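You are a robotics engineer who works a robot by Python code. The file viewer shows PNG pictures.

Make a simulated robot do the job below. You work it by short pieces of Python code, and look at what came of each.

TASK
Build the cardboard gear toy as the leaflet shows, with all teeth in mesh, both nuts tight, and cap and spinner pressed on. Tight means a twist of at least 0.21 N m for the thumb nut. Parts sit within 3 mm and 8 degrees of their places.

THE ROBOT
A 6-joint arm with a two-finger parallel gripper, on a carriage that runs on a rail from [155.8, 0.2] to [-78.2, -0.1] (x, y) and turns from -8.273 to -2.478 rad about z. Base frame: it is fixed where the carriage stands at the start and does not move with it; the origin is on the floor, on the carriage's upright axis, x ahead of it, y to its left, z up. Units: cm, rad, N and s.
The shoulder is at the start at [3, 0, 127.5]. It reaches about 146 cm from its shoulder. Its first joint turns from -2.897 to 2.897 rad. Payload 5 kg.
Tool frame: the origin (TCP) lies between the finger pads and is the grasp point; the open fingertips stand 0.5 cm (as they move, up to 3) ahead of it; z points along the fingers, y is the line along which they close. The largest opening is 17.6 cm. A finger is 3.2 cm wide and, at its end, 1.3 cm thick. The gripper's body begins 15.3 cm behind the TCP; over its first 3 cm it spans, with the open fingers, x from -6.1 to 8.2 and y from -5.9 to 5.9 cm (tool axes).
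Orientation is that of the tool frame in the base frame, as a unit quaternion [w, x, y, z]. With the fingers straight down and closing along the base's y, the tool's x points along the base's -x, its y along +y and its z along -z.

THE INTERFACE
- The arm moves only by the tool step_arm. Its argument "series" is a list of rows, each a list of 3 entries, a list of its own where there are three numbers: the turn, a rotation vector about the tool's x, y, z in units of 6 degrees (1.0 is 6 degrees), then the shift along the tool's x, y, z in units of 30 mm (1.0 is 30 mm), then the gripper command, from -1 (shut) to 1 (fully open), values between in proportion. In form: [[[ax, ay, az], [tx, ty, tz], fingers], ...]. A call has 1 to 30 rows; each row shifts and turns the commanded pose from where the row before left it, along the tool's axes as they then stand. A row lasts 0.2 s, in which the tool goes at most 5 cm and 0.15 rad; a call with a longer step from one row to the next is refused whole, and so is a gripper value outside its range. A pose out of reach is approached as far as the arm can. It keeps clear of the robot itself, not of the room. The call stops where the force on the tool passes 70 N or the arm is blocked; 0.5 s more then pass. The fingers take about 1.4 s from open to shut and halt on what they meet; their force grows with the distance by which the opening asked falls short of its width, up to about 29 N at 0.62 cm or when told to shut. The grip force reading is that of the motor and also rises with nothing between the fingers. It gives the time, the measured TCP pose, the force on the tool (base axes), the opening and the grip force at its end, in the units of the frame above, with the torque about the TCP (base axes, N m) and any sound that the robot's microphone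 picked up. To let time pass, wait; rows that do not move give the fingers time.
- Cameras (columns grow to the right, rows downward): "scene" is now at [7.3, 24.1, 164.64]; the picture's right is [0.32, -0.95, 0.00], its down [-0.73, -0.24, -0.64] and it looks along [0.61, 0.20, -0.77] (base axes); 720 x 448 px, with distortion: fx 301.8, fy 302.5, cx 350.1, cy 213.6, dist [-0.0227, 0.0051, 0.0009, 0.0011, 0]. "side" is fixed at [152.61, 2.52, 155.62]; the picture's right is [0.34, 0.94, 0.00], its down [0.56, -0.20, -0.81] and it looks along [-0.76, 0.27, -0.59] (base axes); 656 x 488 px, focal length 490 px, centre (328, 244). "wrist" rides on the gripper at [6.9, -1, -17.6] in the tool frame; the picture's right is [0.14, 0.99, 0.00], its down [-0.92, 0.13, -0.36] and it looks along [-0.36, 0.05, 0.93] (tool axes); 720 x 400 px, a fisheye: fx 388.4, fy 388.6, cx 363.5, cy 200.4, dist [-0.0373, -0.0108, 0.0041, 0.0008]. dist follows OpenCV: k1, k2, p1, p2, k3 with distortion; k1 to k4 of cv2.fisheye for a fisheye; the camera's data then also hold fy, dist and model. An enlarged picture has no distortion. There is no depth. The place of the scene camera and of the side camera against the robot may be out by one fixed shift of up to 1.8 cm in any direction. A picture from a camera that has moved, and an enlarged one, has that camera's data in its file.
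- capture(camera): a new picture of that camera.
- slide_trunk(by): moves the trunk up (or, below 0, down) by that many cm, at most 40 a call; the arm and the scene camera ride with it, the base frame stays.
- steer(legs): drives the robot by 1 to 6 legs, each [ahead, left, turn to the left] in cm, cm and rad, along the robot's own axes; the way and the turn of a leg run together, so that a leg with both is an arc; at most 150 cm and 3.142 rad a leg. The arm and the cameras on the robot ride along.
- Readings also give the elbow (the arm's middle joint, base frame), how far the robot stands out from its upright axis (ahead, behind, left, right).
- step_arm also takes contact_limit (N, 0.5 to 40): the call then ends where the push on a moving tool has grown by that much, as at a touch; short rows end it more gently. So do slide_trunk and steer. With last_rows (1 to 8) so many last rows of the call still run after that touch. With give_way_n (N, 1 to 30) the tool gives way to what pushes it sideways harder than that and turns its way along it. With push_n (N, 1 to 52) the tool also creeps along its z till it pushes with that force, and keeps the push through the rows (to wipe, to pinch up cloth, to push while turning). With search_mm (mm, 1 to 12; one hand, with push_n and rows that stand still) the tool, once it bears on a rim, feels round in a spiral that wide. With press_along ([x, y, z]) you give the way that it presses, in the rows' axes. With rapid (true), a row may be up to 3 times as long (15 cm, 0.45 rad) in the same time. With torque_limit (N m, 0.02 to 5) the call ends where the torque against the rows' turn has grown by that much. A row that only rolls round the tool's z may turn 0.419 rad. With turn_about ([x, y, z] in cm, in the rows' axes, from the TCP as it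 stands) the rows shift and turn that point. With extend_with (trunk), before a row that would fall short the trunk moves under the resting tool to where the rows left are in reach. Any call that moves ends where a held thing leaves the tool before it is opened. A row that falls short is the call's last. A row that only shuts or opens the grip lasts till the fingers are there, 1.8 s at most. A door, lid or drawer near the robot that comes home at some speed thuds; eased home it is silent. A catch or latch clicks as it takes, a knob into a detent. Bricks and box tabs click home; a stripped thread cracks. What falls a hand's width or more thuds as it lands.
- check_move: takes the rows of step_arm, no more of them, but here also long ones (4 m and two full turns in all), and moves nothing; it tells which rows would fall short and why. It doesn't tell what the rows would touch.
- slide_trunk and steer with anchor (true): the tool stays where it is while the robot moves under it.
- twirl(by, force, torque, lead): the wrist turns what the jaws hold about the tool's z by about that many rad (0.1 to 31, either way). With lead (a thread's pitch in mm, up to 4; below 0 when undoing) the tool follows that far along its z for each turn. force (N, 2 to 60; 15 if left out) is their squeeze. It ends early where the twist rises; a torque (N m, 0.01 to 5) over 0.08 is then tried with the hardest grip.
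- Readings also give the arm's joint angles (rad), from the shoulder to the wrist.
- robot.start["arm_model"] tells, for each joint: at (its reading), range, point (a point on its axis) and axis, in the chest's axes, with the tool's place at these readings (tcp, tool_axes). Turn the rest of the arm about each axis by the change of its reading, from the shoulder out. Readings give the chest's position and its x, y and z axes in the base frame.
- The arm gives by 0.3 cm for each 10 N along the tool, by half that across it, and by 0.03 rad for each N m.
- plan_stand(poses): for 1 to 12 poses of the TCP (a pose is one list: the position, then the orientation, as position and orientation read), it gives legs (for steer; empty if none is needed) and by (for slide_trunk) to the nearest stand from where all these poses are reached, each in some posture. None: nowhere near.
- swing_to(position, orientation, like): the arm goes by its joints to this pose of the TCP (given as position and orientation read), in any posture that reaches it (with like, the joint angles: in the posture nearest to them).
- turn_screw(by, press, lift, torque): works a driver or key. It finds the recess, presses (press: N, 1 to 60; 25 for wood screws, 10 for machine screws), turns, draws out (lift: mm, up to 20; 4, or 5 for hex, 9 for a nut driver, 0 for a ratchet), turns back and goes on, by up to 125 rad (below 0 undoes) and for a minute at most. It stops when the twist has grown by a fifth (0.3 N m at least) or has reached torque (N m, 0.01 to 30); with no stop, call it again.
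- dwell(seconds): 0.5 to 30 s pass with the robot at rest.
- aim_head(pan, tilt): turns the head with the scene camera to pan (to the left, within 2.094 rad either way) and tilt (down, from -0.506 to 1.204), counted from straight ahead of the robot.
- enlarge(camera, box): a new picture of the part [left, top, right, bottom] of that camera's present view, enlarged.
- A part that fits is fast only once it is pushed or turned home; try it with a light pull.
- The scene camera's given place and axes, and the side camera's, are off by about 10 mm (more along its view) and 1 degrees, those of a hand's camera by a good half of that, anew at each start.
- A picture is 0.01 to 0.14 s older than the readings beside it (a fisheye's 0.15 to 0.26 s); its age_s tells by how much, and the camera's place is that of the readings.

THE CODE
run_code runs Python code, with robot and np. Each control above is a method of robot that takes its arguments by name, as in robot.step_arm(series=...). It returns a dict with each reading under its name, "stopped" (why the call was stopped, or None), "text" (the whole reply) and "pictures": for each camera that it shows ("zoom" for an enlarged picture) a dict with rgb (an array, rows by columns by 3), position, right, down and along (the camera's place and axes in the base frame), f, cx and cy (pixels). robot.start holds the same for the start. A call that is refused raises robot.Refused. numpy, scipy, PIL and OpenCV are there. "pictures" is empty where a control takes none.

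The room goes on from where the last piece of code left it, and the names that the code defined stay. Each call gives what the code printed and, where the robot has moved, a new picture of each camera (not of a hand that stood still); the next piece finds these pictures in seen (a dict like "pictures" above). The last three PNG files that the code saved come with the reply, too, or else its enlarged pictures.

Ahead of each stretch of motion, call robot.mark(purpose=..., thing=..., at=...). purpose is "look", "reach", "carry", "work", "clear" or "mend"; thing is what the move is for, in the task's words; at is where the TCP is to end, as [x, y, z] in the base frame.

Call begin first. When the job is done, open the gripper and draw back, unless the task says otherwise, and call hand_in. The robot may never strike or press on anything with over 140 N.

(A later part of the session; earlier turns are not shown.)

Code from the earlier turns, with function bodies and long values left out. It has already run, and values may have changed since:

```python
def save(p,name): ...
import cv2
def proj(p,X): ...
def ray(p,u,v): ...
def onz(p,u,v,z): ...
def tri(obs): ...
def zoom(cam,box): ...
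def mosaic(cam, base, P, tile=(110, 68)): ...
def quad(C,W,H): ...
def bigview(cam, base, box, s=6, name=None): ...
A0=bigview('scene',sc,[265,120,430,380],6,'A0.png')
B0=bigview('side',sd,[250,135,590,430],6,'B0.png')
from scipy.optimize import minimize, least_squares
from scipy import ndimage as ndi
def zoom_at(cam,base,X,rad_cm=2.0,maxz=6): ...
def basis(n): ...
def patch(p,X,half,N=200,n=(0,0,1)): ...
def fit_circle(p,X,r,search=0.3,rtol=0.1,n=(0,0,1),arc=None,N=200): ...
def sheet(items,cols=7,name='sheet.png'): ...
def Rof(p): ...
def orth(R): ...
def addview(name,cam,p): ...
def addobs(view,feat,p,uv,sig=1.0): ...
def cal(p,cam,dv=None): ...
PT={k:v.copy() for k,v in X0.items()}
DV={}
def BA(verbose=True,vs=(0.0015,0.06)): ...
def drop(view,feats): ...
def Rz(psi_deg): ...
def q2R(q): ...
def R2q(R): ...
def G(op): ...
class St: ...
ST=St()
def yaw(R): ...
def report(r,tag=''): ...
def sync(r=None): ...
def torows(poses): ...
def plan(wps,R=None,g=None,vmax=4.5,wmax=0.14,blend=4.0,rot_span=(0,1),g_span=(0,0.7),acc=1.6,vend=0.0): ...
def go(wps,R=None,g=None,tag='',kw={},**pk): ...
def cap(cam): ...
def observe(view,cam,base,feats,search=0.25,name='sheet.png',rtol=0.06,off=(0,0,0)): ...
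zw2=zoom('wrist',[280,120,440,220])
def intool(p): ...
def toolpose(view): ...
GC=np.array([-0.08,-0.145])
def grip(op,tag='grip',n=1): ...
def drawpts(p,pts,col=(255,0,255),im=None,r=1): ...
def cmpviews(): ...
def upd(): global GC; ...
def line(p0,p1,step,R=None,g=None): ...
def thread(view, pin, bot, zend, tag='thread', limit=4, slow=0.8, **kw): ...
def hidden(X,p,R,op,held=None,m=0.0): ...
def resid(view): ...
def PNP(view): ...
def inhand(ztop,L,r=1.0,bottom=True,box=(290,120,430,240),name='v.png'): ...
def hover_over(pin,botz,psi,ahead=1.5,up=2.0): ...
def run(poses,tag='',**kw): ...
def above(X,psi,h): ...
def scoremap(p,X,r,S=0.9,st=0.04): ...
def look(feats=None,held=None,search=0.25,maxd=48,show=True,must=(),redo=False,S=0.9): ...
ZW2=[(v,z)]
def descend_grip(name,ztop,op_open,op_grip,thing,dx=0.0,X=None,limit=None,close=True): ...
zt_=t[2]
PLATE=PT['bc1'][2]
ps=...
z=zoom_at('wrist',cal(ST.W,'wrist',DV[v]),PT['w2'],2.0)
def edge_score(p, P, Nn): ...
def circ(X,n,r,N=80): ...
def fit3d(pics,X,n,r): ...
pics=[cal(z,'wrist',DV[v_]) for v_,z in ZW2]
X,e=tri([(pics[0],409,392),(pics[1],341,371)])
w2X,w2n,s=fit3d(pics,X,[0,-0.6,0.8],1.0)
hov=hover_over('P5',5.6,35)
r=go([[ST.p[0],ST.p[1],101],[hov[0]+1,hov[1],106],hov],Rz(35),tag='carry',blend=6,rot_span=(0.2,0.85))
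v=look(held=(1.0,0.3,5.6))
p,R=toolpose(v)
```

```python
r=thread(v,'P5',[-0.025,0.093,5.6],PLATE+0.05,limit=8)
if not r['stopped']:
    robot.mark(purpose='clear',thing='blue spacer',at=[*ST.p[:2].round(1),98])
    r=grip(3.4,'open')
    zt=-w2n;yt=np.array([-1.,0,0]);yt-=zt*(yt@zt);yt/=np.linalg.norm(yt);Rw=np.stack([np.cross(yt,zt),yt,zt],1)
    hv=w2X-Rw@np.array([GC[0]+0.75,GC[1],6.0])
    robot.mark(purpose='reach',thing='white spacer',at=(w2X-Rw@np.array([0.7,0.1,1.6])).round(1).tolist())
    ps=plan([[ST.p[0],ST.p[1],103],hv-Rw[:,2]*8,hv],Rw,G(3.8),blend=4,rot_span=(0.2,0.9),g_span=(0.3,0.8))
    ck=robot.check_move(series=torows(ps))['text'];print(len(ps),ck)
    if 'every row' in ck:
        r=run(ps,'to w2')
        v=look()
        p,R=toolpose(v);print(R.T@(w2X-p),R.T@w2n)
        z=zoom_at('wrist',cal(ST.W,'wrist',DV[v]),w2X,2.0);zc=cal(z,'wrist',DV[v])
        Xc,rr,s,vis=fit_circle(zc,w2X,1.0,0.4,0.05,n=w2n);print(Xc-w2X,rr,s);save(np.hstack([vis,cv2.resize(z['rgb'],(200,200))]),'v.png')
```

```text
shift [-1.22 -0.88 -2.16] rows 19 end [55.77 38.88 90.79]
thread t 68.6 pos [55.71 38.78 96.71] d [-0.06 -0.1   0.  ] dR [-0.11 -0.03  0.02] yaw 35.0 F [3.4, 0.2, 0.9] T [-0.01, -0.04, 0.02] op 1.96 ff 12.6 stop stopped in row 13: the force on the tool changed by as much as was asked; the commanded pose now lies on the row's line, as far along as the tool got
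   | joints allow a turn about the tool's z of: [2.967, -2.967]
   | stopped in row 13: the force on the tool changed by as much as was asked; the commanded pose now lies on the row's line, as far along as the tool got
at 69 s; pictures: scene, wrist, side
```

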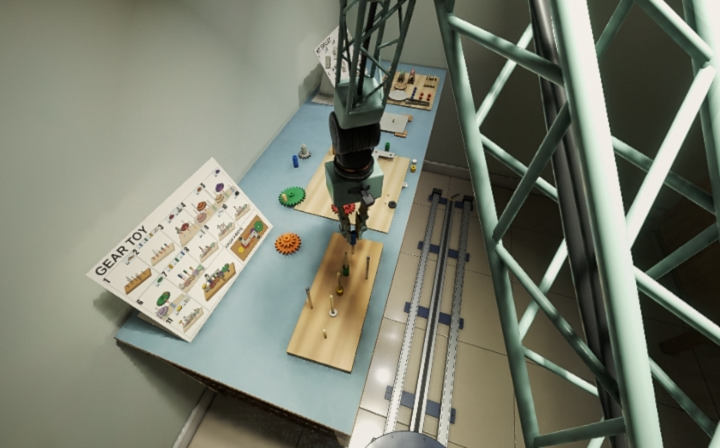

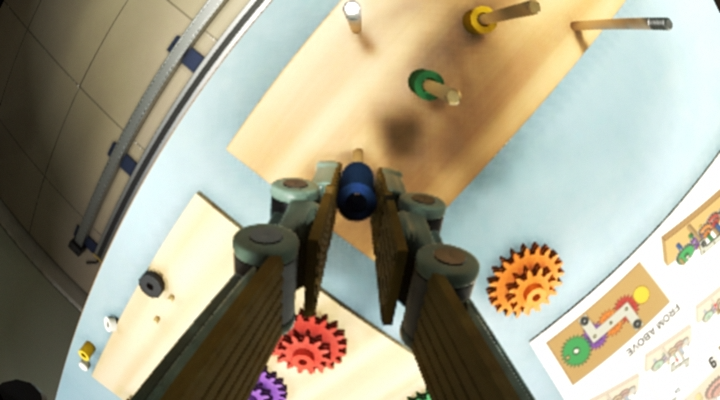

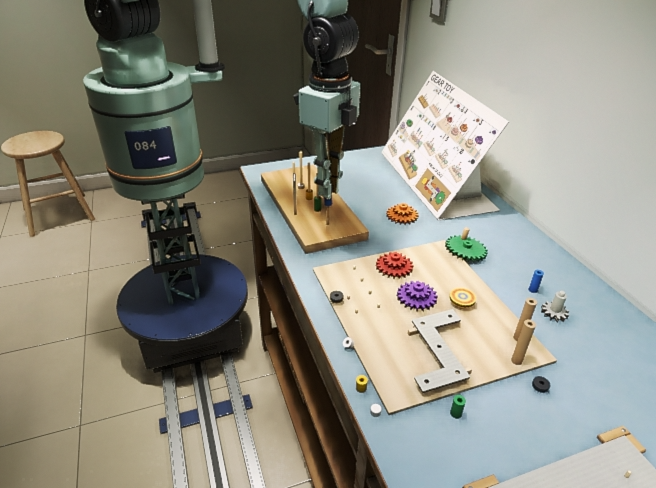

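```python
def slide_on(limit=12,step=0.7):
    F=np.array(ST.r['force']);e=ST.goal.copy();e[:2]=ST.p[:2]+np.clip(F[:2]*0.02,-0.12,0.12);ST.goal=e
    a=np.array([e[0],e[1],max(ST.p[2]-0.4,e[2])]);ps=line(ST.p,a,0.4)
    if a[2]-e[2]>0.8: ps+=line(a,e+[0,0,0.5],step)+line(e+[0,0,0.5],e,0.25)
    elif a[2]>e[2]: ps+=line(a,e,0.25)
    return run(ps,'slide',contact_limit=limit)
r=slide_on()
if not r['stopped']:
    robot.mark(purpose='clear',thing='blue spacer',at=[*ST.p[:2].round(1),98])
    r=grip(3.4,'open')
    zt=-w2n;yt=np.array([-1.,0,0]);yt-=zt*(yt@zt);yt/=np.linalg.norm(yt);Rw=np.stack([np.cross(yt,zt),yt,zt],1)
    hv=w2X-Rw@np.array([GC[0]+0.75,GC[1],6.0])
    robot.mark(purpose='reach',thing='white spacer',at=(w2X-Rw@np.array([0.7,0.1,1.6])).round(1).tolist())
    ps=plan([[ST.p[0],ST.p[1],103],hv-Rw[:,2]*8,hv],Rw,G(3.8),blend=4,rot_span=(0.2,0.9),g_span=(0.3,0.8))
    ck=robot.check_move(series=torows(ps))['text'];print(len(ps),ck)
    if 'every row' in ck:
        r=run(ps,'to w2')
        v=look()
        p,R=toolpose(v);print(R.T@(w2X-p),R.T@w2n)
        z=zoom_at('wrist',cal(ST.W,'wrist',DV[v]),w2X,2.0);zc=cal(z,'wrist',DV[v])
        Xc,rr,s,vis=fit_circle(zc,w2X,1.0,0.4,0.05,n=w2n);print(Xc-w2X,rr,s);save(np.hstack([vis,cv2.resize(z['rgb'],(200,200))]),'v.png')
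```

```text
slide t 71.9 pos [55.74 38.93 90.88] d [-0.1   0.04  0.09] dR [0.   0.   0.17] yaw 35.2 F [1.0, 1.0, 0.4] T [0.07, -0.01, 0.0] op 1.96 ff 13.7 stop None
   | joints allow a turn about the tool's z of: [2.967, -2.967]
open t 72.5 pos [55.8  38.86 90.84] d [-0.04 -0.03  0.05] dR [ 0.11  0.03 -0.09] yaw 34.9 F [0.8, 0.0, 0.1] T [-0.02, 0.02, -0.04] op 3.42 ff 0.2 stop None
   | mean force: [0.04, 0.67, -0.01]
   | joints allow a turn about the tool's z of: [2.967, -2.967]
16 every row is in reach
to w2 t 76.3 pos [93.11 26.84 88.89] d [-0.1   0.16 -0.12] dR [ 0.27 -0.04  0.25] yaw 90.3 F [-0.4, 0.3, 0.2] T [0.03, -0.01, 0.0] op 3.73 ff 0.0 stop None
   | joints allow a turn about the tool's z of: [5.236, -0.698]
W13 n 7 vs cmd [-0.11  0.25 -0.1 ] [0.2  0.22 0.37] vs read [-0.01  0.1   0.01] res mm {'y2': 0.0, 'g2': 0.0, 'n1': 0.1, 'cap': 0.0, 'h1': 0.0, 'h2': 0.1, 'h5': 0.0} GC [-0.01  0.09]
[ 0.84561158 -0.04445486  5.76510798] [-0.00352994  0.00695553 -0.99996958]
[ 0.01071414 -0.0981896  -0.07144021] 0.9964285714285714 3.883941650390625
at 76 s; pictures: scene, wrist, side, sheet.png, v.png
```

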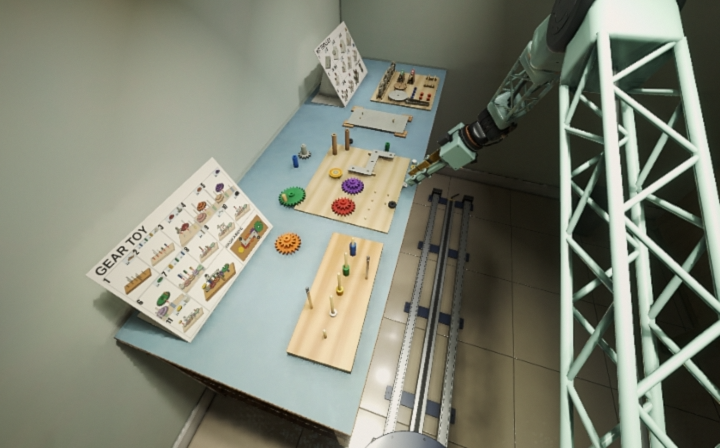

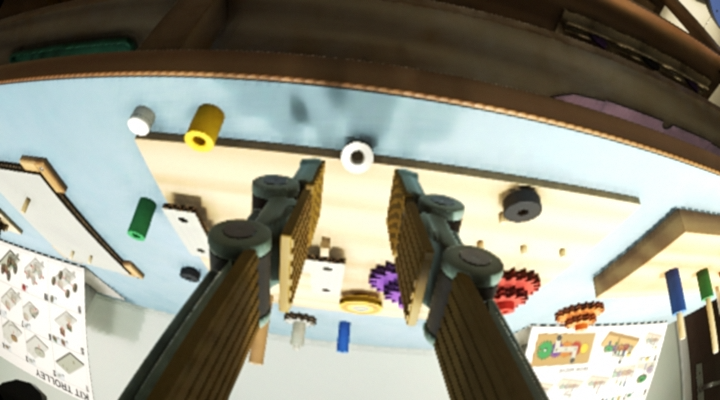

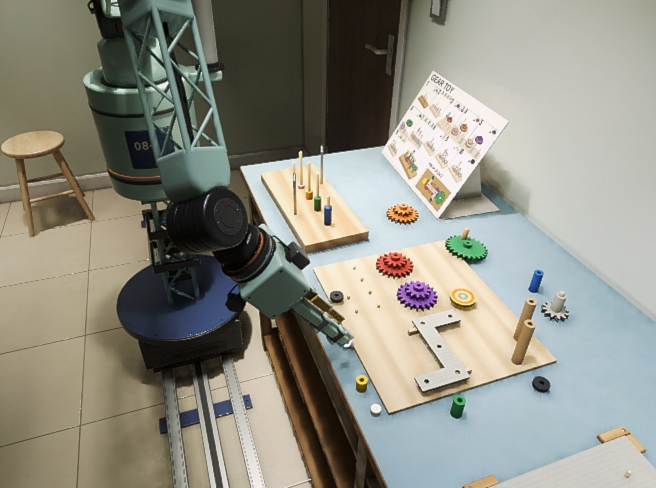

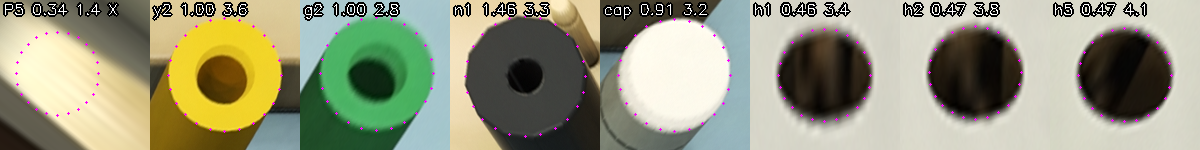

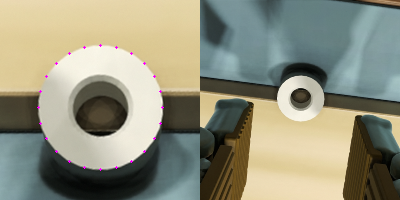

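```python
ZW2.append((v,z));pics=[cal(z_,'wrist',DV[v_]) for v_,z_ in ZW2]
w2X,w2n,s=fit3d(pics,Xc,w2n,1.0);print(w2X,w2n,s);p,R=toolpose(v);print(R.T@(w2X-p),R.T@w2n,PT['tc2'],PT['tc3'])
r=descend_grip('w2',1.68,3.4,1.5,'white spacer',dx=0.65,X=w2X,limit=3)
zh=zoom('wrist',(290,120,430,240));save(zh,'a.png')
Xc,rr,s,vis=fit_circle(intool(zh),np.array([0.65,GC[1],1.68]),1.0,0.4,0.05);print(Xc,rr,s)
```

```text
[93.13817014 29.64929826 83.60686629] [-0.00502677 -0.58726794  0.80937698] 3.1853895957658014
[ 0.94531064 -0.05016504  5.8767698 ] [-0.00529196  0.00679201 -0.99996293] [68.84595342 30.64780731 82.99166302] [109.6647537   30.74398754  82.99194005]
descend [ 0.13  2.24 -3.56]
down t 78.9 pos [93.2  28.88 85.44] d [-0.14 -0.04 -0.01] dR [ 0.27 -0.04  0.25] yaw 90.3 F [-0.2, -0.2, 0.3] T [-0.02, 0.02, 0.04] op 3.41 ff 0.0 stop None
   | joints allow a turn about the tool's z of: [5.236, -0.698]
grip t 80.1 pos [93.19 28.92 85.46] d [-0.15 -0.    0.01] dR [-0.14 -0.14  0.31] yaw 90.4 F [0.3, 0.2, -1.0] T [0.0, 0.0, 0.0] op 2.0 ff 16.4 stop None
   | mean force: [-0.09, 0.22, 0.17]
   | joints allow a turn about the tool's z of: [5.236, -0.698]
[0.57678571 0.06324265 1.68      ] 0.9982142857142857 3.202000617980957
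at 80 s; pictures: scene, wrist, side, a.png
```

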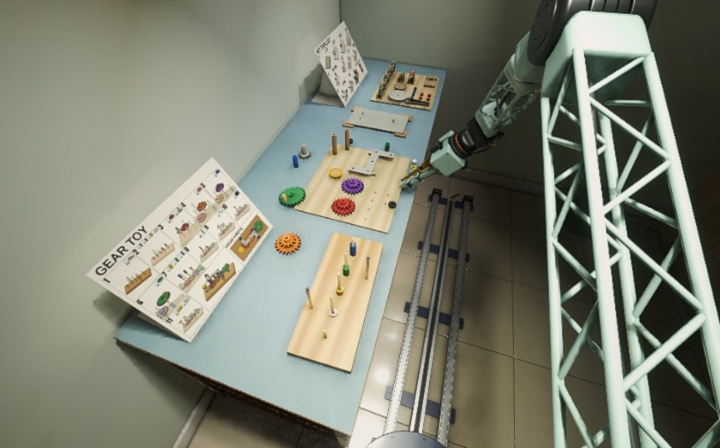

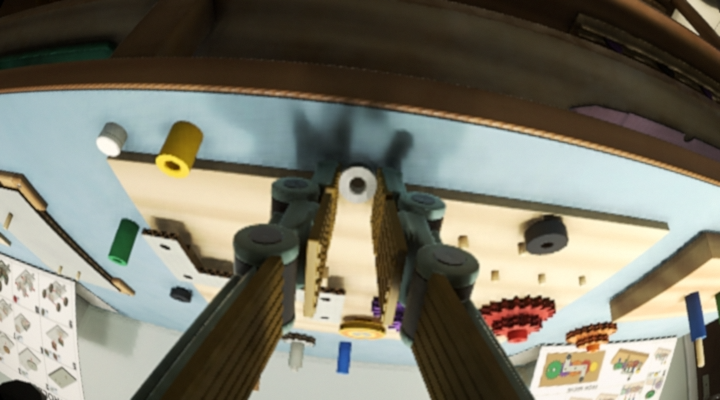

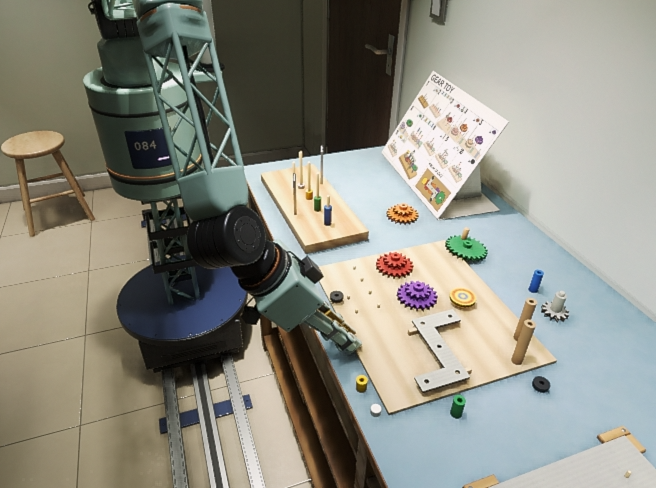

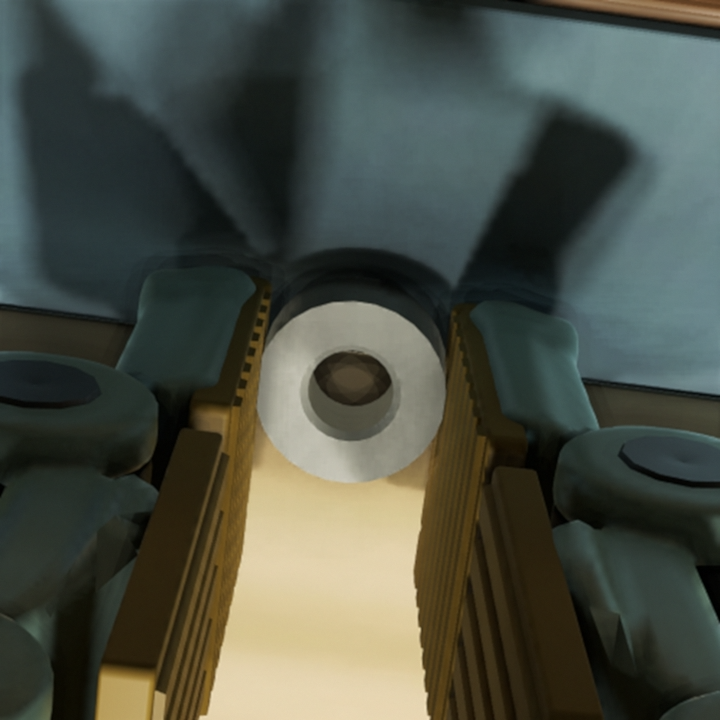

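```python
def tip(): return toolpose('W9')[0][2]-PT['tc2'][2]
def upd():
    global GC,PLATE
    t=intool(zw2);a=[onz(t,u,v,tip()-0.25) for u,v in[(184,321),(540,368),(166,548),(502,596)]]
    GC=np.mean(a,0)[:2];PLATE=PT['bc1'][2];return GC
print(upd(),tip(),PLATE)
hov=hover_over('P1',2.78,90,ahead=1.2+0.6)
robot.mark(purpose='carry',thing='white spacer',at=[*PT['P1'][:2].round(1),88])
ps=plan([ST.p-ST.R[:,2]*9,[70,30,104],[hov[0]+0.5,hov[1]-1,107],hov],Rz(90),blend=6,rot_span=(0.08,0.6))
ck=robot.check_move(series=torows(ps))['text'];print(len(ps),ck);print(np.array([p[0] for p in ps[-10:]]).round(1))
if 'every row' in ck:
    r=run(ps,'carry')
    v=look(held=(1.6,1.68,2.78))
    zh=zoom('wrist',(290,120,430,240));zt=intool(zh)
    Xc,rr,s,vis=fit_circle(zt,np.array([0.6,GC[1],1.68]),1.0,0.3,0.05);print(Xc,rr,s)
    Xb,r2,s,vis2=fit_circle(zt,Xc+[0,0,1.1],1.0,0.2,0.0,arc=np.radians(np.linspace(-70,70,50)));print('bottom',Xb.round(3),round(s,1))
    save(np.hstack([vis,vis2,cv2.resize(zh['rgb'],(200,200))]),'v.png')
    p,R=toolpose(v);print(R.T@(PT['P1']-p))
```

```text
[-0.07832199  0.09428477] 2.748239136054565 85.10283222183209
22 would fall short: row 17, 18 (row 17: the arm would meet the robot's body; short by 2.5 cm and 0.0 rad; another posture of the arm reaches the last pose; with extend_with the robot looks for a place from which the rows are in reach)
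[[ 53.3  33.6 105.3]
 [ 49.1  34.5 105.6]
 [ 44.9  35.4 105.9]
 [ 40.7  36.3 106.2]
 [ 36.5  37.2 106.5]
 [ 32.4  38.1 106.1]
 [ 29.9  38.9 102.8]
 [ 29.6  39.3  98.6]
 [ 29.5  39.5  96. ]
 [ 29.4  39.6  94.9]]
at 80 s; pictures: scene, wrist, side
```

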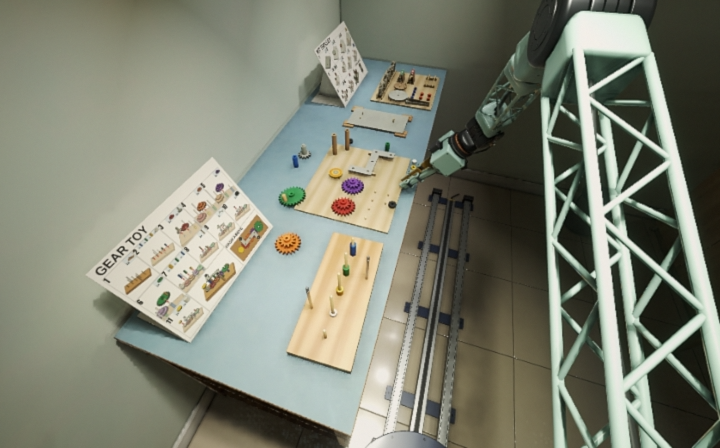

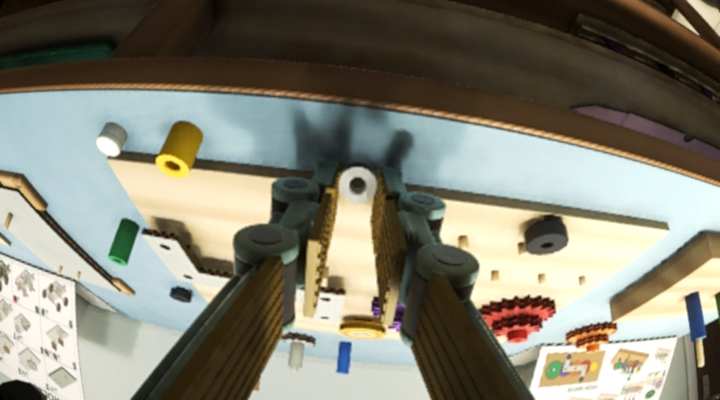

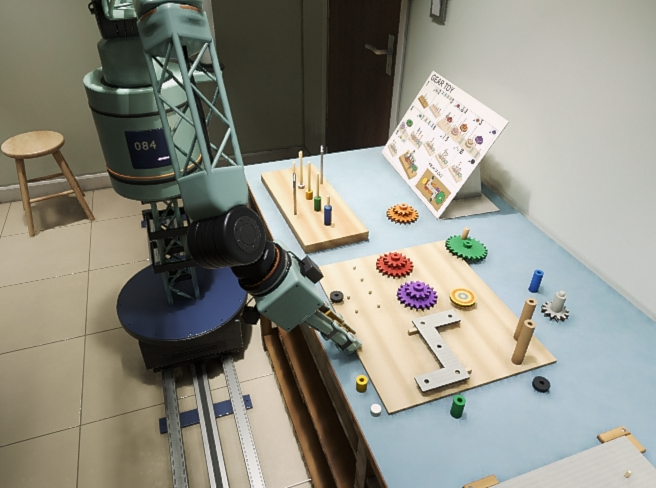

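```python
def check(ps,sub=None):
    idx=np.unique(np.linspace(0,len(ps)-1,min(30,len(ps))).round().astype(int))
    return robot.check_move(series=torows([ps[i] for i in idx]))['text']
for zz in(104,102.5):
    ps=plan([ST.p-ST.R[:,2]*9,[70,31,zz],[hov[0]+0.3,hov[1]-0.2,zz],hov],Rz(90),blend=4,rot_span=(0.08,0.6))
    e=PT['P1']+[0,0.6,0]
    ext=[(np.array([e[0],e[1],z]),Rz(90),ST.g) for z in(93,90,87.9,95,100,102)]
    print(zz,len(ps),check(ps+ext))
```

```text
104 21 every row is in reach
102.5 21 every row is in reach
at 80 s; pictures: scene, wrist, side
```

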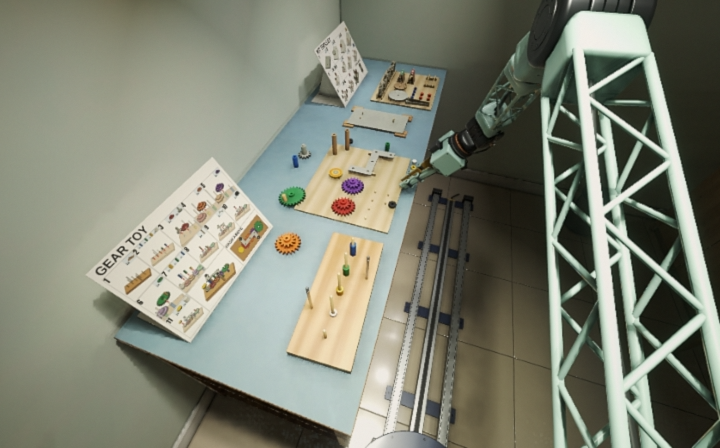

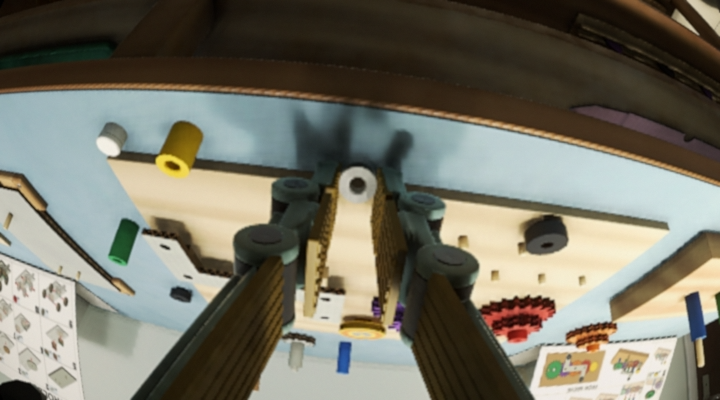

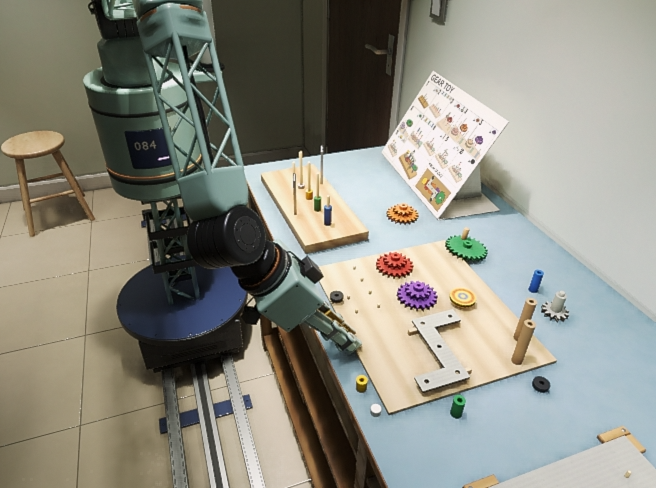

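```python
ps=plan([ST.p-ST.R[:,2]*9,[70,31,103.5],[hov[0]+0.1,hov[1]-0.2,103.5],hov],Rz(90),blend=4,rot_span=(0.08,0.6))
r=run(ps,'carry')
v=look(held=(1.6,1.68,2.78))
zh=zoom('wrist',(290,120,430,240));zt=intool(zh)
Xc,rr,s,vis=fit_circle(zt,np.array([0.6,GC[1],1.68]),1.0,0.3,0.05);print(Xc,rr,s)
Xb,r2,s,vis2=fit_circle(zt,Xc+[0,0,1.1],1.0,0.2,0.0,arc=np.radians(np.linspace(-70,70,50)));print('bottom',Xb.round(3),round(s,1))
save(np.hstack([vis,vis2,cv2.resize(zh['rgb'],(200,200))]),'v.png')
p,R=toolpose(v);print(R.T@(PT['P1']-p))
```

```text
carry t 84.8 pos [29.34 39.49 95.25] d [-0.1  -0.09  0.34] dR [-0.08  0.08  0.16] yaw 90.2 F [0.7, -0.2, 0.5] T [0.03, 0.01, -0.01] op 2.0 ff 16.4 stop None
   | joints allow a turn about the tool's z of: [4.712, -3.491]
W14 n 6 vs cmd [-0.06 -0.08  0.03] [-0.09  0.13  0.2 ] vs read [ 0.04  0.01 -0.31] res mm {'P1': 0.2, 'P2': 0.3, 'P3': 0.1, 'P4': 0.1, 'B2': 0.0, 'orange': 0.0} GC [-0.06  0.08]
[0.5953125  0.04745549 1.68      ] 0.9971875 2.8294949531555176
bottom [0.562 0.077 2.78 ] 2.8
[1.65506217 0.04347212 4.79802833]
at 85 s; pictures: scene, wrist, side, sheet.png, v.png
```

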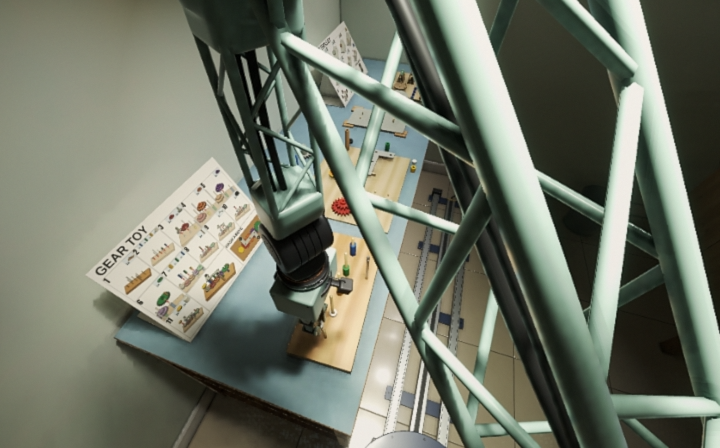

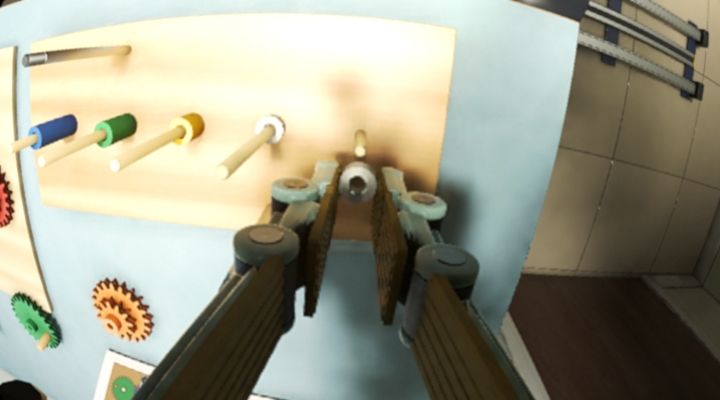

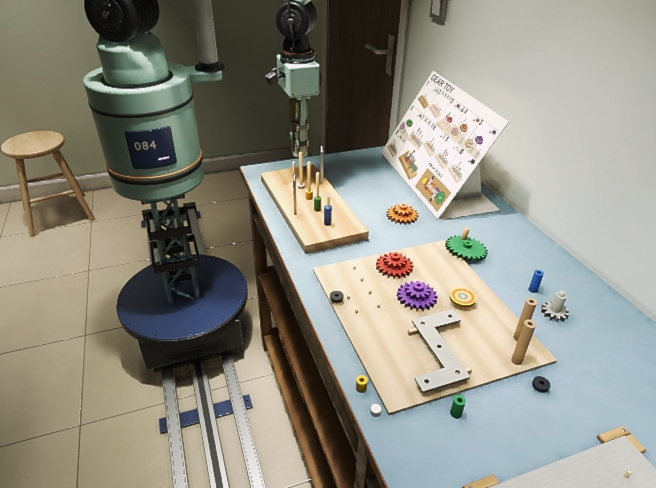

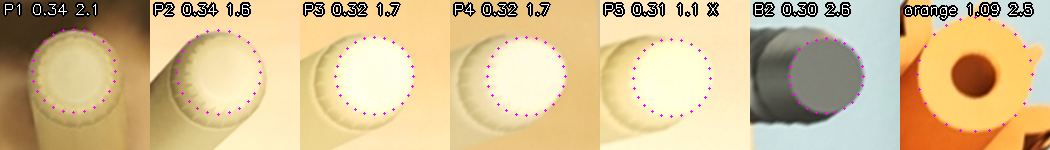

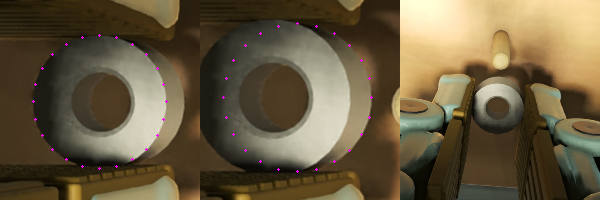

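```python
def thread(view,pin,bot,zend,tag='thread',limit=9,slow=0.8,step=0.7,**kw):
    p,R=toolpose(view);B=p+R@np.asarray(bot);T=PT[pin] if isinstance(pin,str) else pin
    off=ST.p-B
    a=T+off+[0,0,0.9];b=T+off+[0,0,0.2];c=T+off+[0,0,-slow];e=np.array([T[0],T[1],zend])+off
    ps=line(ST.p,a,0.5)+line(a,b,0.35)+line(b,c,0.25)
    if e[2]<c[2]-0.8: ps+=line(c,e+[0,0,0.5],step)+line(e+[0,0,0.5],e,0.25)
    elif e[2]<c[2]: ps+=line(c,e,0.25)
    print('shift',(T-B).round(2),'rows',len(ps),'end',e.round(2))
    ST.goal=e;ST.entry=(T+off)[2];r=run(ps,tag,contact_limit=limit,**kw)
    return r
r=thread(v,'P1',[0.61,0.06,2.78],PLATE+0.2)
if not r['stopped']:
    robot.mark(purpose='clear',thing='white spacer',at=[*ST.p[:2].round(1),101])
    r=grip(3.2,'open')
    hv=above(PT['red'],75,6.0)
    robot.mark(purpose='reach',thing='red gear',at=[*hv[:2].round(1),88.9])
    ps=plan([[ST.p[0],ST.p[1],103.5],[hv[0]-4,hv[1]-1,103.5],hv],Rz(75),G(3.8),blend=3,rot_span=(0.25,0.9),g_span=(0.3,0.8))
    ck=check(ps);print(ck)
    if 'every row' in ck:
        r=run(ps,'to red');v=look(must=['red'])
        zg=cal(zoom_at('wrist',cal(ST.W,'wrist',DV[v]),PT['red']-[0,0,2],5.0),'wrist',DV[v]);save(zg,'a.png')
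```

```text
shift [ 0.02 -1.05 -2.02] rows 18 end [29.46 38.53 88.06]
thread t 89.0 pos [29.46 38.46 88.16] d [ 0.   -0.07  0.1 ] dR [-0.08  0.08  0.16] yaw 90.2 F [0.1, -0.3, -0.8] T [0.03, -0.01, -0.02] op 2.0 ff 16.3 stop None
   | joints allow a turn about the tool's z of: [3.665, -2.443]
open t 89.7 pos [29.45 38.45 88.17] d [-0.01 -0.08  0.11] dR [-0.08  0.08  0.16] yaw 90.2 F [0.6, -0.4, -0.6] T [0.02, -0.03, 0.0] op 3.18 ff 0.0 stop None
   | mean force: [-0.01, 0.62, -0.2]
   | joints allow a turn about the tool's z of: [3.665, -2.443]
every row is in reach
to red t 93.7 pos [74.89 48.44 92.61] d [ 0.12 -0.1  -0.12] dR [0.09 0.07 0.21] yaw 75.2 F [-0.2, -0.3, -0.4] T [0.0, 0.0, 0.05] op 3.74 ff 0.0 stop None
   | joints allow a turn about the tool's z of: [3.665, -2.269]
W15 n 9 vs cmd [ 0.05 -0.05 -0.1 ] [ 0.12  0.4  -0.04] vs read [-0.06  0.05  0.02] res mm {'P5': 0.3, 's2': 0.1, 'orange': 0.2, 'red': 0.1, 'h1': 0.0, 'h2': 0.0, 'h3': 0.0, 'h4': 0.0, 'h5': 0.1} GC [-0.07  0.07]
at 94 s; pictures: scene, wrist, side, sheet.png, a.png
```

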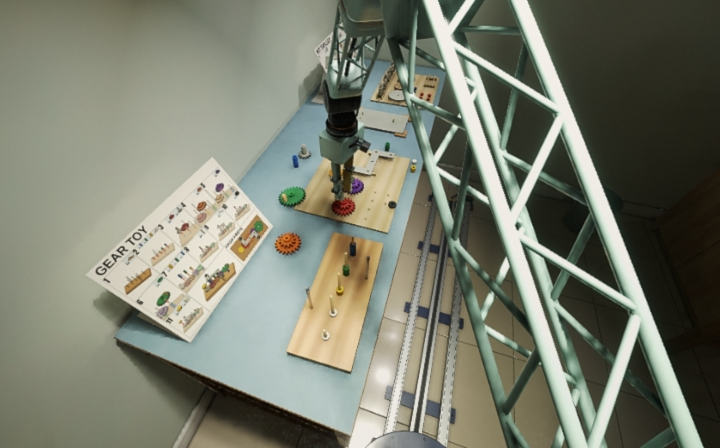

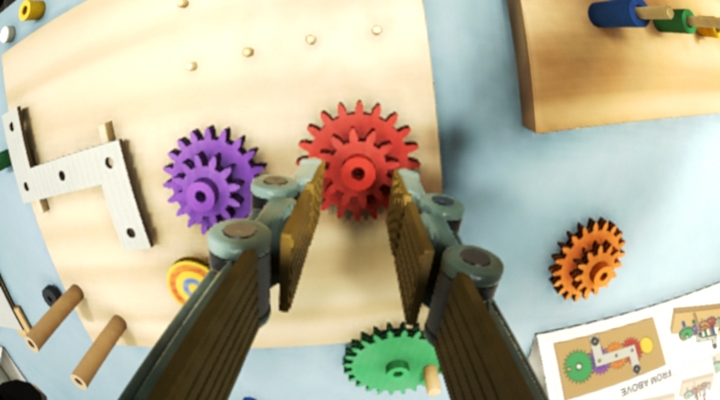

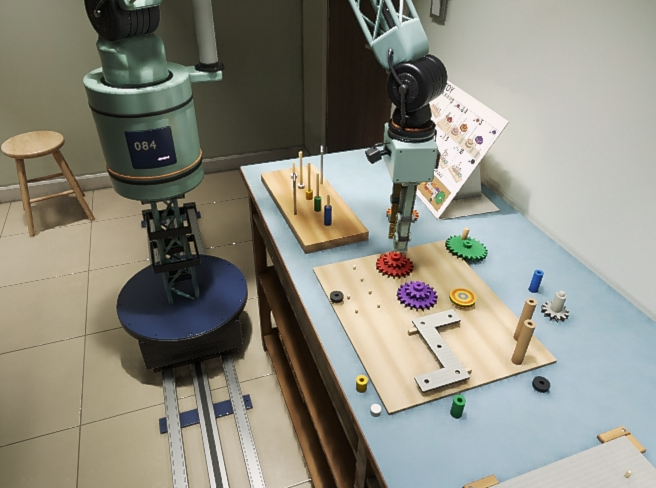

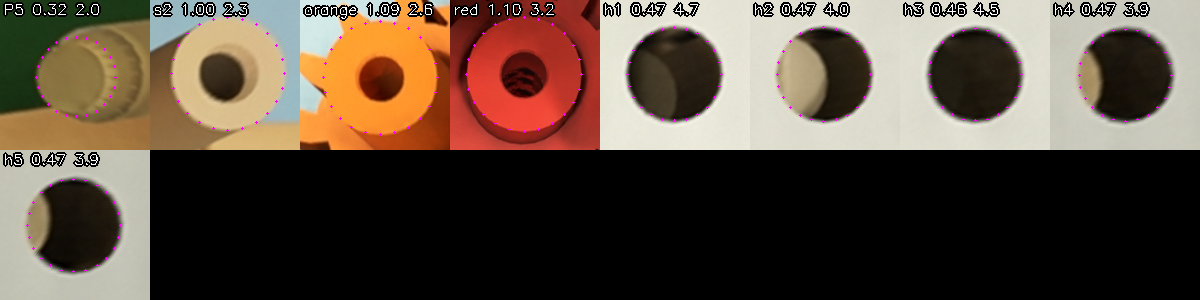

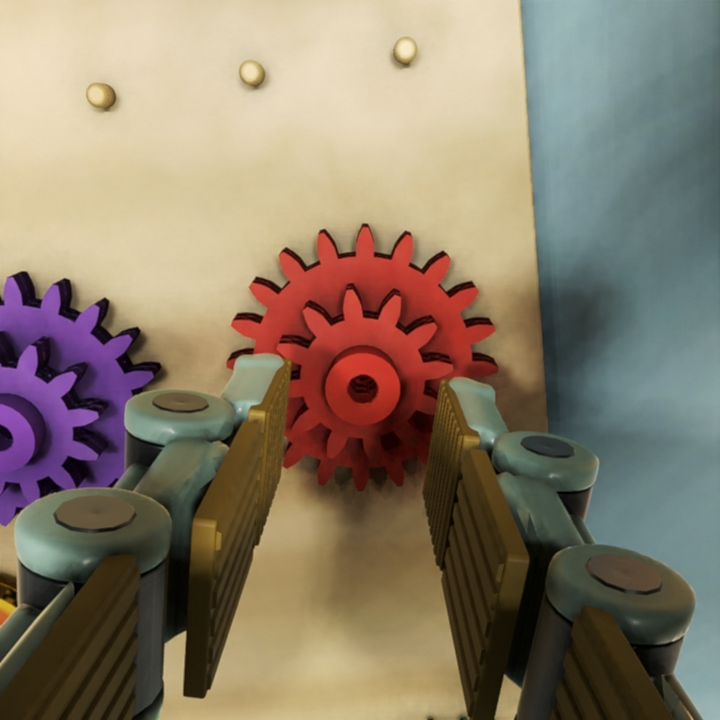

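```python
def gear_outline(N,phase):
    rp=0.2*N;prof=np.array([[rp-0.42,0.25],[rp-0.25,0.255],[rp-0.1,0.245],[rp+0.05,0.215],[rp+0.2,0.16],[rp+0.33,0.1]])
    P=[];T=[]
    for i in range(N):
        a=phase+2*np.pi*i/N;c,s=np.cos(a),np.sin(a);M=np.array([[c,-s],[s,c]])
        for sg in(1,-1):
            q=prof*[1,sg];t=np.gradient(q,axis=0);P.append(q@M.T);T.append(t@M.T)
        P.append(np.array([[rp+0.39,0]])@M.T);T.append(np.array([[0,1.]])@M.T)
    P=np.vstack(P);T=np.vstack(T);return P,T/np.linalg.norm(T,axis=1,keepdims=True)
def grads(p,sig=1.2):
    if '_g' not in p:
        g=cv2.GaussianBlur(np.sqrt(p['rgb'].astype(np.float32)+8),(0,0),sig);p['_g']=(cv2.Sobel(g,cv2.CV_32F,1,0),cv2.Sobel(g,cv2.CV_32F,0,1))
    return p['_g']
def gear_pts(X,N,phase,n=(0,0,1),ax=None):
    a,b,n=basis(n) if ax is None else ax;P,T=gear_outline(N,phase)
    return X+P[:,:1]*a+P[:,1:]*b,T[:,:1]*a+T[:,1:]*b
def gear_score(p,X,N,phase,n=(0,0,1),ax=None):
    P,T=gear_pts(X,N,phase,n,ax);gx,gy=grads(p)
    q=proj(p,P);t=proj(p,P+0.01*T)-q;t/=np.linalg.norm(t,axis=1,keepdims=True)
    u=q[None,:,0].astype(np.float32);v=q[None,:,1].astype(np.float32)
    a=cv2.remap(gx,u,v,cv2.INTER_LINEAR)[0];b=cv2.remap(gy,u,v,cv2.INTER_LINEAR)[0]
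    return np.sqrt(np.linalg.norm(a*t[:,1:2]-b*t[:,0:1],axis=1)).mean()
def gear_phase(pics,X,N,n=(0,0,1),ax=None):
    ph=np.linspace(0,2*np.pi/N,48,endpoint=False);s=np.array([np.mean([gear_score(p,X,N,a,n,ax) for p in pics]) for a in ph])
    return ph[s.argmax()],s.max(),np.median(s)
A0c=cal(A0,'scene',DV['A0']);B0c=cal(B0,'side',DV['B0'])
for N,dzs in((12,np.arange(0.7,1.35,0.05)),(20,np.arange(2.1,2.8,0.05))):
    print(N,[(round(dz,2),*np.round(gear_phase([zg,A0c,B0c],PT['red']-[0,0,dz],N)[:2],2)) for dz in dzs])
print(PT['red'][2]-PT['tc2'][2],tip())
```

```text
12 [(np.float64(0.7), np.float64(0.02), np.float64(1.9)), (np.float64(0.75), np.float64(0.0), np.float64(1.99)), (np.float64(0.8), np.float64(0.01), np.float64(2.18)), (np.float64(0.85), np.float64(0.0), np.float64(2.47)), (np.float64(0.9), np.float64(0.0), np.float64(2.85)), (np.float64(0.95), np.float64(0.0), np.float64(3.19)), (np.float64(1.0), np.float64(0.0), np.float64(3.33)), (np.float64(1.05), np.float64(0.0), np.float64(3.22)), (np.float64(1.1), np.float64(0.0), np.float64(2.91)), (np.float64(1.15), np.float64(0.0), np.float64(2.53)), (np.float64(1.2), np.float64(0.0), np.float64(2.24)), (np.float64(1.25), np.float64(0.51), np.float64(2.07)), (np.float64(1.3), np.float64(0.48), np.float64(2.02)), (np.float64(1.35), np.float64(0.02), np.float64(2.01))]
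20 [(np.float64(2.1), np.float64(0.09), np.float64(1.95)), (np.float64(2.15), np.float64(0.09), np.float64(2.02)), (np.float64(2.2), np.float64(0.16), np.float64(2.1)), (np.float64(2.25), np.float64(0.16), np.float64(2.41)), (np.float64(2.3), np.float64(0.16), np.float64(2.82)), (np.float64(2.35), np.float64(0.16), np.float64(3.19)), (np.float64(2.4), np.float64(0.16), np.float64(3.38)), (np.float64(2.45), np.float64(0.16), np.float64(3.33)), (np.float64(2.5), np.float64(0.16), np.float64(3.07)), (np.float64(2.55), np.float64(0.16), np.float64(2.75)), (np.float64(2.6), np.float64(0.16), np.float64(2.49)), (np.float64(2.65), np.float64(0.16), np.float64(2.32)), (np.float64(2.7), np.float64(0.14), np.float64(2.26)), (np.float64(2.75), np.float64(0.14), np.float64(2.27))]
3.739636410840376 2.7501126723888376
at 94 s; pictures: none, as the robot has not moved
```

```python
def gear_inhand(ztop,layers,rh=1.1,box=(270,80,450,260),X0_=None):
    zh=zoom('wrist',(290,125,430,245));zt=intool(zh)
    Xc,rr,s,vis=fit_circle(zt,np.array([*(GC if X0_ is None else X0_),ztop]),rh,0.3,0.04);print('hub',Xc.round(3),round(rr,3),round(s,1))
    zg=intool(zoom('wrist',box));out=[];im=zg['rgb'].copy()
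    ax=(np.array([1.,0,0]),np.array([0,1.,0]),np.array([0,0,1.]))
    for N,dz in layers:
        X=Xc+[0,0,dz];ph,s,md=gear_phase([zg],X,N,ax=ax)
        f=lambda x:-gear_score(zg,X+[x[0],x[1],0],N,x[2],ax=ax)
        o=minimize(f,[0,0,ph],method='Nelder-Mead',options=dict(initial_simplex=np.array([0,0,ph])+np.vstack([np.zeros(3),np.diag([.04,.04,.01])]),xatol=1e-3,fatol=1e-4))
        Xl=X+[o.x[0],o.x[1],0];print(N,'centre',Xl.round(3),'phase(tool)',round(o.x[2],3),round(-o.fun,2),round(md,2));out.append((N,Xl,o.x[2]))
        im=drawpts(zg,gear_pts(Xl,N,o.x[2],ax=ax)[0],(0,255,255),im)
    save(np.hstack([cv2.resize(vis,(400,400)),cv2.resize(im,(400,400),interpolation=cv2.INTER_AREA)]),'v.png')
    return Xc,out
r=descend_grip('red',1.87,3.6,0,'red gear',limit=3)
if not r['stopped']:
    hov=hover_over('P2',5.57,80,ahead=0,up=1.5)
    robot.mark(purpose='carry',thing='red gear',at=[*PT['P2'][:2].round(1),91.8])
    ps=plan([[ST.p[0],ST.p[1],106],[hov[0],hov[1],106.5],hov],Rz(80),blend=5,rot_span=(0.2,0.85));ck=check(ps);print(ck,hov)
    if 'every row' in ck:
        r=run(ps,'carry');v=look(held=(4.4,2.8,5.6));Xc,lay=gear_inhand(1.87,[(12,1.0),(20,2.4)])
        p,R=toolpose(v);print(R.T@(PT['P2']-p))
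```

```text
descend [-0.05  0.05 -4.02]
down t 96.3 pos [74.48 48.64 88.66] d [-0.24  0.04 -0.05] dR [-0.    0.    0.21] yaw 75.2 F [0.5, -0.8, 0.4] T [0.01, -0.01, 0.02] op 3.57 ff 0.0 stop None
   | joints allow a turn about the tool's z of: [3.665, -2.269]
grip t 97.1 pos [74.47 48.66 88.64] d [-0.25  0.06 -0.07] dR [-0.    0.    0.05] yaw 75.0 F [0.3, -0.3, 0.0] T [0.02, -0.01, 0.06] op 2.14 ff 28.6 stop None
   | mean force: [-0.08, 0.15, -0.09]
   | joints allow a turn about the tool's z of: [3.665, -2.269]
every row is in reach [ 35.80402644  38.02091971 103.15543402]
carry t 100.7 pos [ 35.95  37.93 102.84] d [ 0.15 -0.09 -0.32] dR [-0.07  0.09  0.18] yaw 80.2 F [-0.1, -0.8, 0.9] T [0.01, 0.07, -0.02] op 2.14 ff 28.6 stop None
   | joints allow a turn about the tool's z of: [3.491, -2.443]
W16 n 5 vs cmd [ 0.07 -0.23 -0.  ] [-0.02  0.08  0.1 ] vs read [-0.08 -0.14  0.31] res mm {'P1': 0.2, 'P4': 0.2, 'P5': 0.7, 'B1': 0.1, 'B2': 0.0} GC [-0.07  0.07]
hub [-0.041  0.049  1.87 ] 1.096 2.2
12 centre [-0.035  0.061  2.87 ] phase(tool) 0.261 1.74 1.07
20 centre [-0.03   0.048  4.27 ] phase(tool) 0.211 2.49 1.2
[-0.2802859   0.16684019  7.0703201 ]
at 101 s; pictures: scene, wrist, side, sheet.png, v.png
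```

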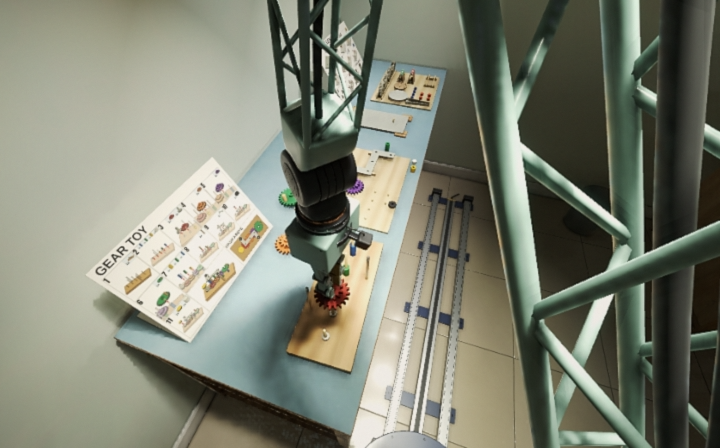

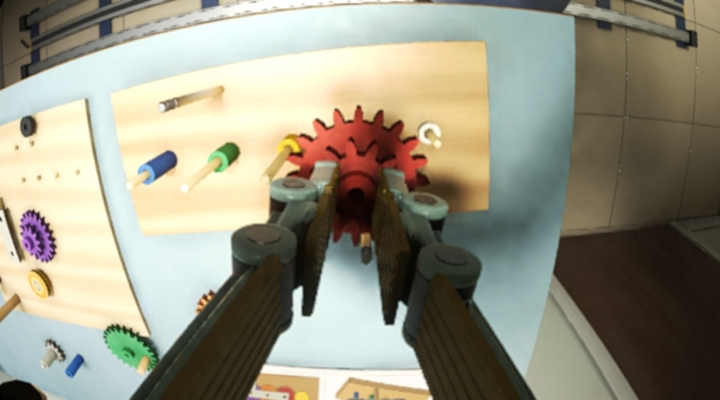

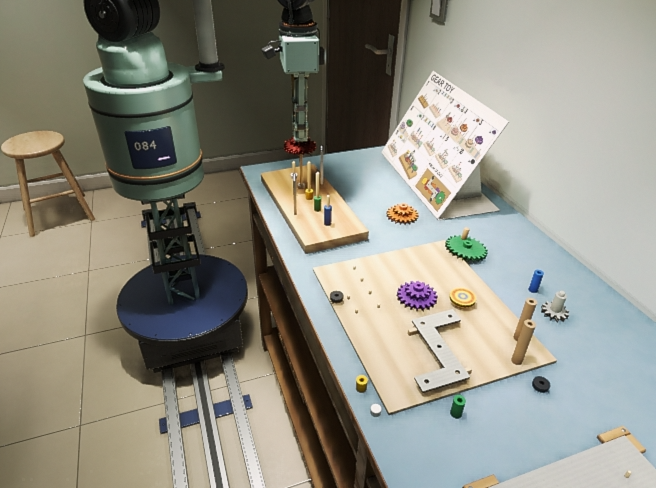

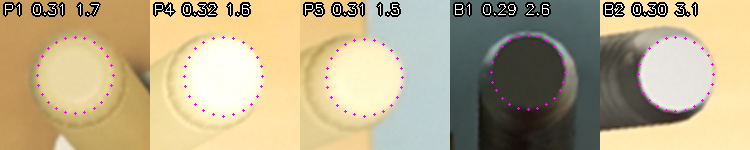

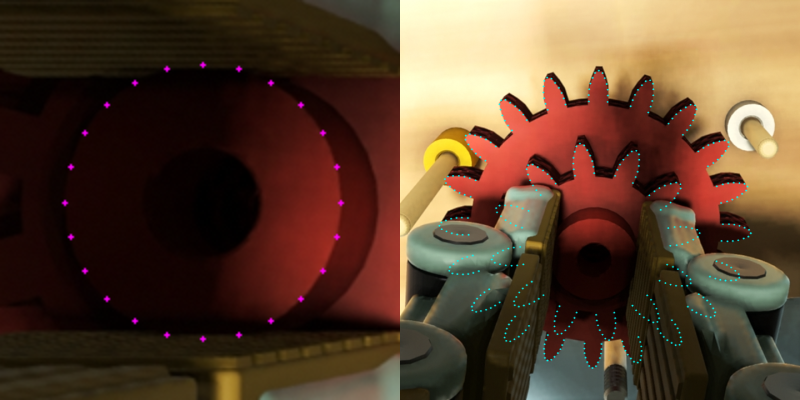

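```python
robot.mark(purpose='carry',thing='red gear',at=[*PT['P2'][:2].round(1),91.8])
r=thread(v,'P2',[-0.025,0.05,5.57],PLATE+1.1+0.05,limit=7)
```

```text
shift [-0.07  0.27 -1.5 ] rows 23 end [35.73 38.29 91.83]
thread t 104.3 pos [35.65 38.26 97.79] d [-0.08 -0.03  0.  ] dR [ 0.   -0.    0.02] yaw 80.0 F [2.6, -1.7, 0.0] T [-0.18, 0.01, 0.01] op 2.14 ff 28.6 stop stopped in row 14: the force on the tool changed by as much as was asked; the commanded pose now lies on the row's line, as far along as the tool got
   | joints allow a turn about the tool's z of: [3.665, -2.443]
   | stopped in row 14: the force on the tool changed by as much as was asked; the commanded pose now lies on the row's line, as far along as the tool got
at 104 s; pictures: scene, wrist, side
```

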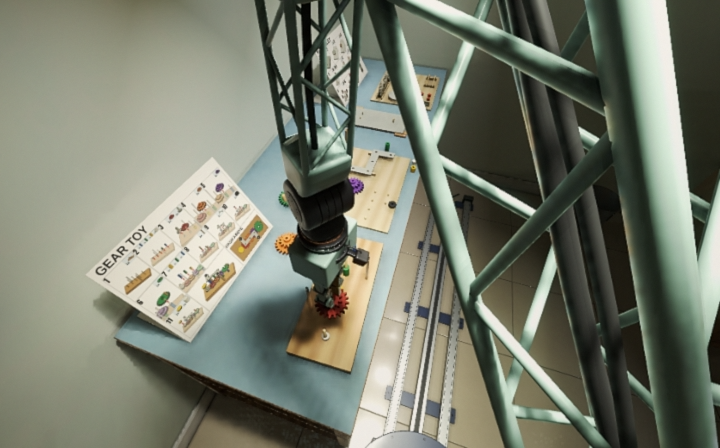

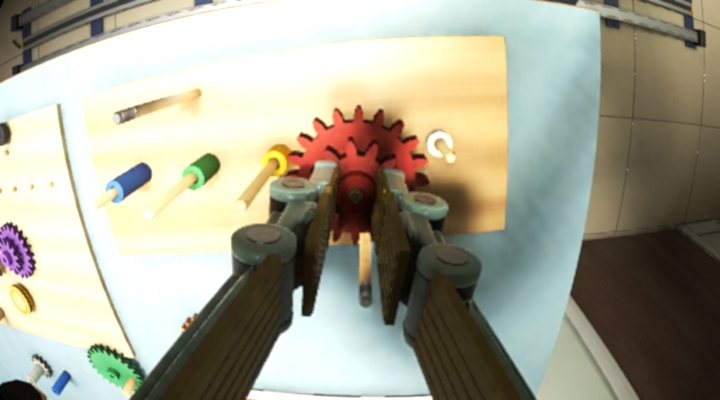

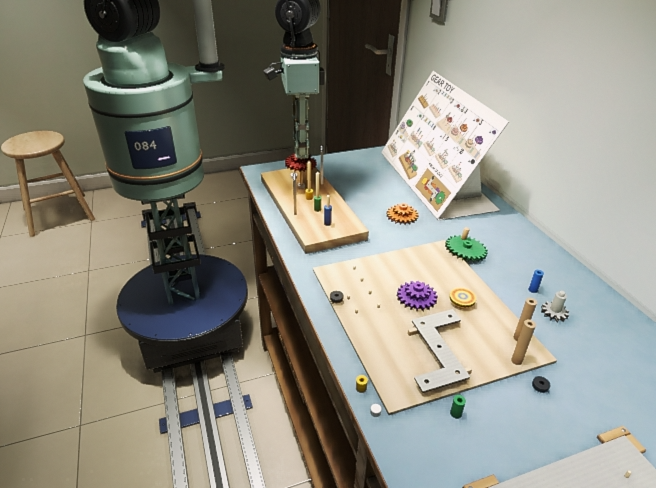

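```python
r=slide_on(limit=14)
if not r['stopped']:
    robot.mark(purpose='clear',thing='red gear',at=[*ST.p[:2].round(1),103])
    r=grip(3.6,'open')
for k in ['grey','b1','green','s1','s2','n2','g2','spin','cap','y2']:print(k,PT[k].round(2))
def posev(X,R): return [*[float(x) for x in X],*[float(x) for x in R2q(R)]]
print(robot.plan_stand(poses=[posev(PT['grey']+[0,0,z],Rz(60)) for z in(0,6,16)])['text'])
print(robot.plan_stand(poses=[posev(PT['grey']+[0,0,z],Rz(60)) for z in(0,6,16)]+[posev(PT['P1']+[0,0,z],Rz(80)) for z in(2,10,16)])['text'])
```

```text
slide t 107.7 pos [35.72 38.21 92.12] d [-0.06 -0.05  0.29] dR [ 0.   -0.    0.02] yaw 80.0 F [5.9, -4.0, 1.9] T [-0.08, -0.17, 0.0] op 2.14 ff 28.8 stop None
   | joints allow a turn about the tool's z of: [4.189, -3.142]
open t 108.6 pos [35.73 38.2  92.11] d [-0.05 -0.06  0.28] dR [ 0.   -0.    0.18] yaw 80.2 F [-0.3, 0.0, 0.4] T [0.02, 0.0, -0.02] op 3.58 ff 0.3 stop None
   | mean force: [0.48, -0.42, 0.1]
   | joints allow a turn about the tool's z of: [4.189, -3.142]
grey [98.52 74.63 88.06]
b1 [91.01 75.16 87.46]
green [73.76 68.77 84.93]
s1 [102.72  62.16  93.05]
s2 [107.43  58.16  93.06]
n2 [113.34  58.97  83.68]
g2 [113.13  41.76  86.05]
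spin [90.01 57.15 84.85]
cap [108.46  28.85  83.46]
y2 [103.04  28.47  84.64]
legs: [[45.04, 0.05, 0.0]]
by: 0.0
legs: [[52.4, 0.05, 0.0]]
by: 10.0
at 109 s; pictures: scene, wrist, side
```

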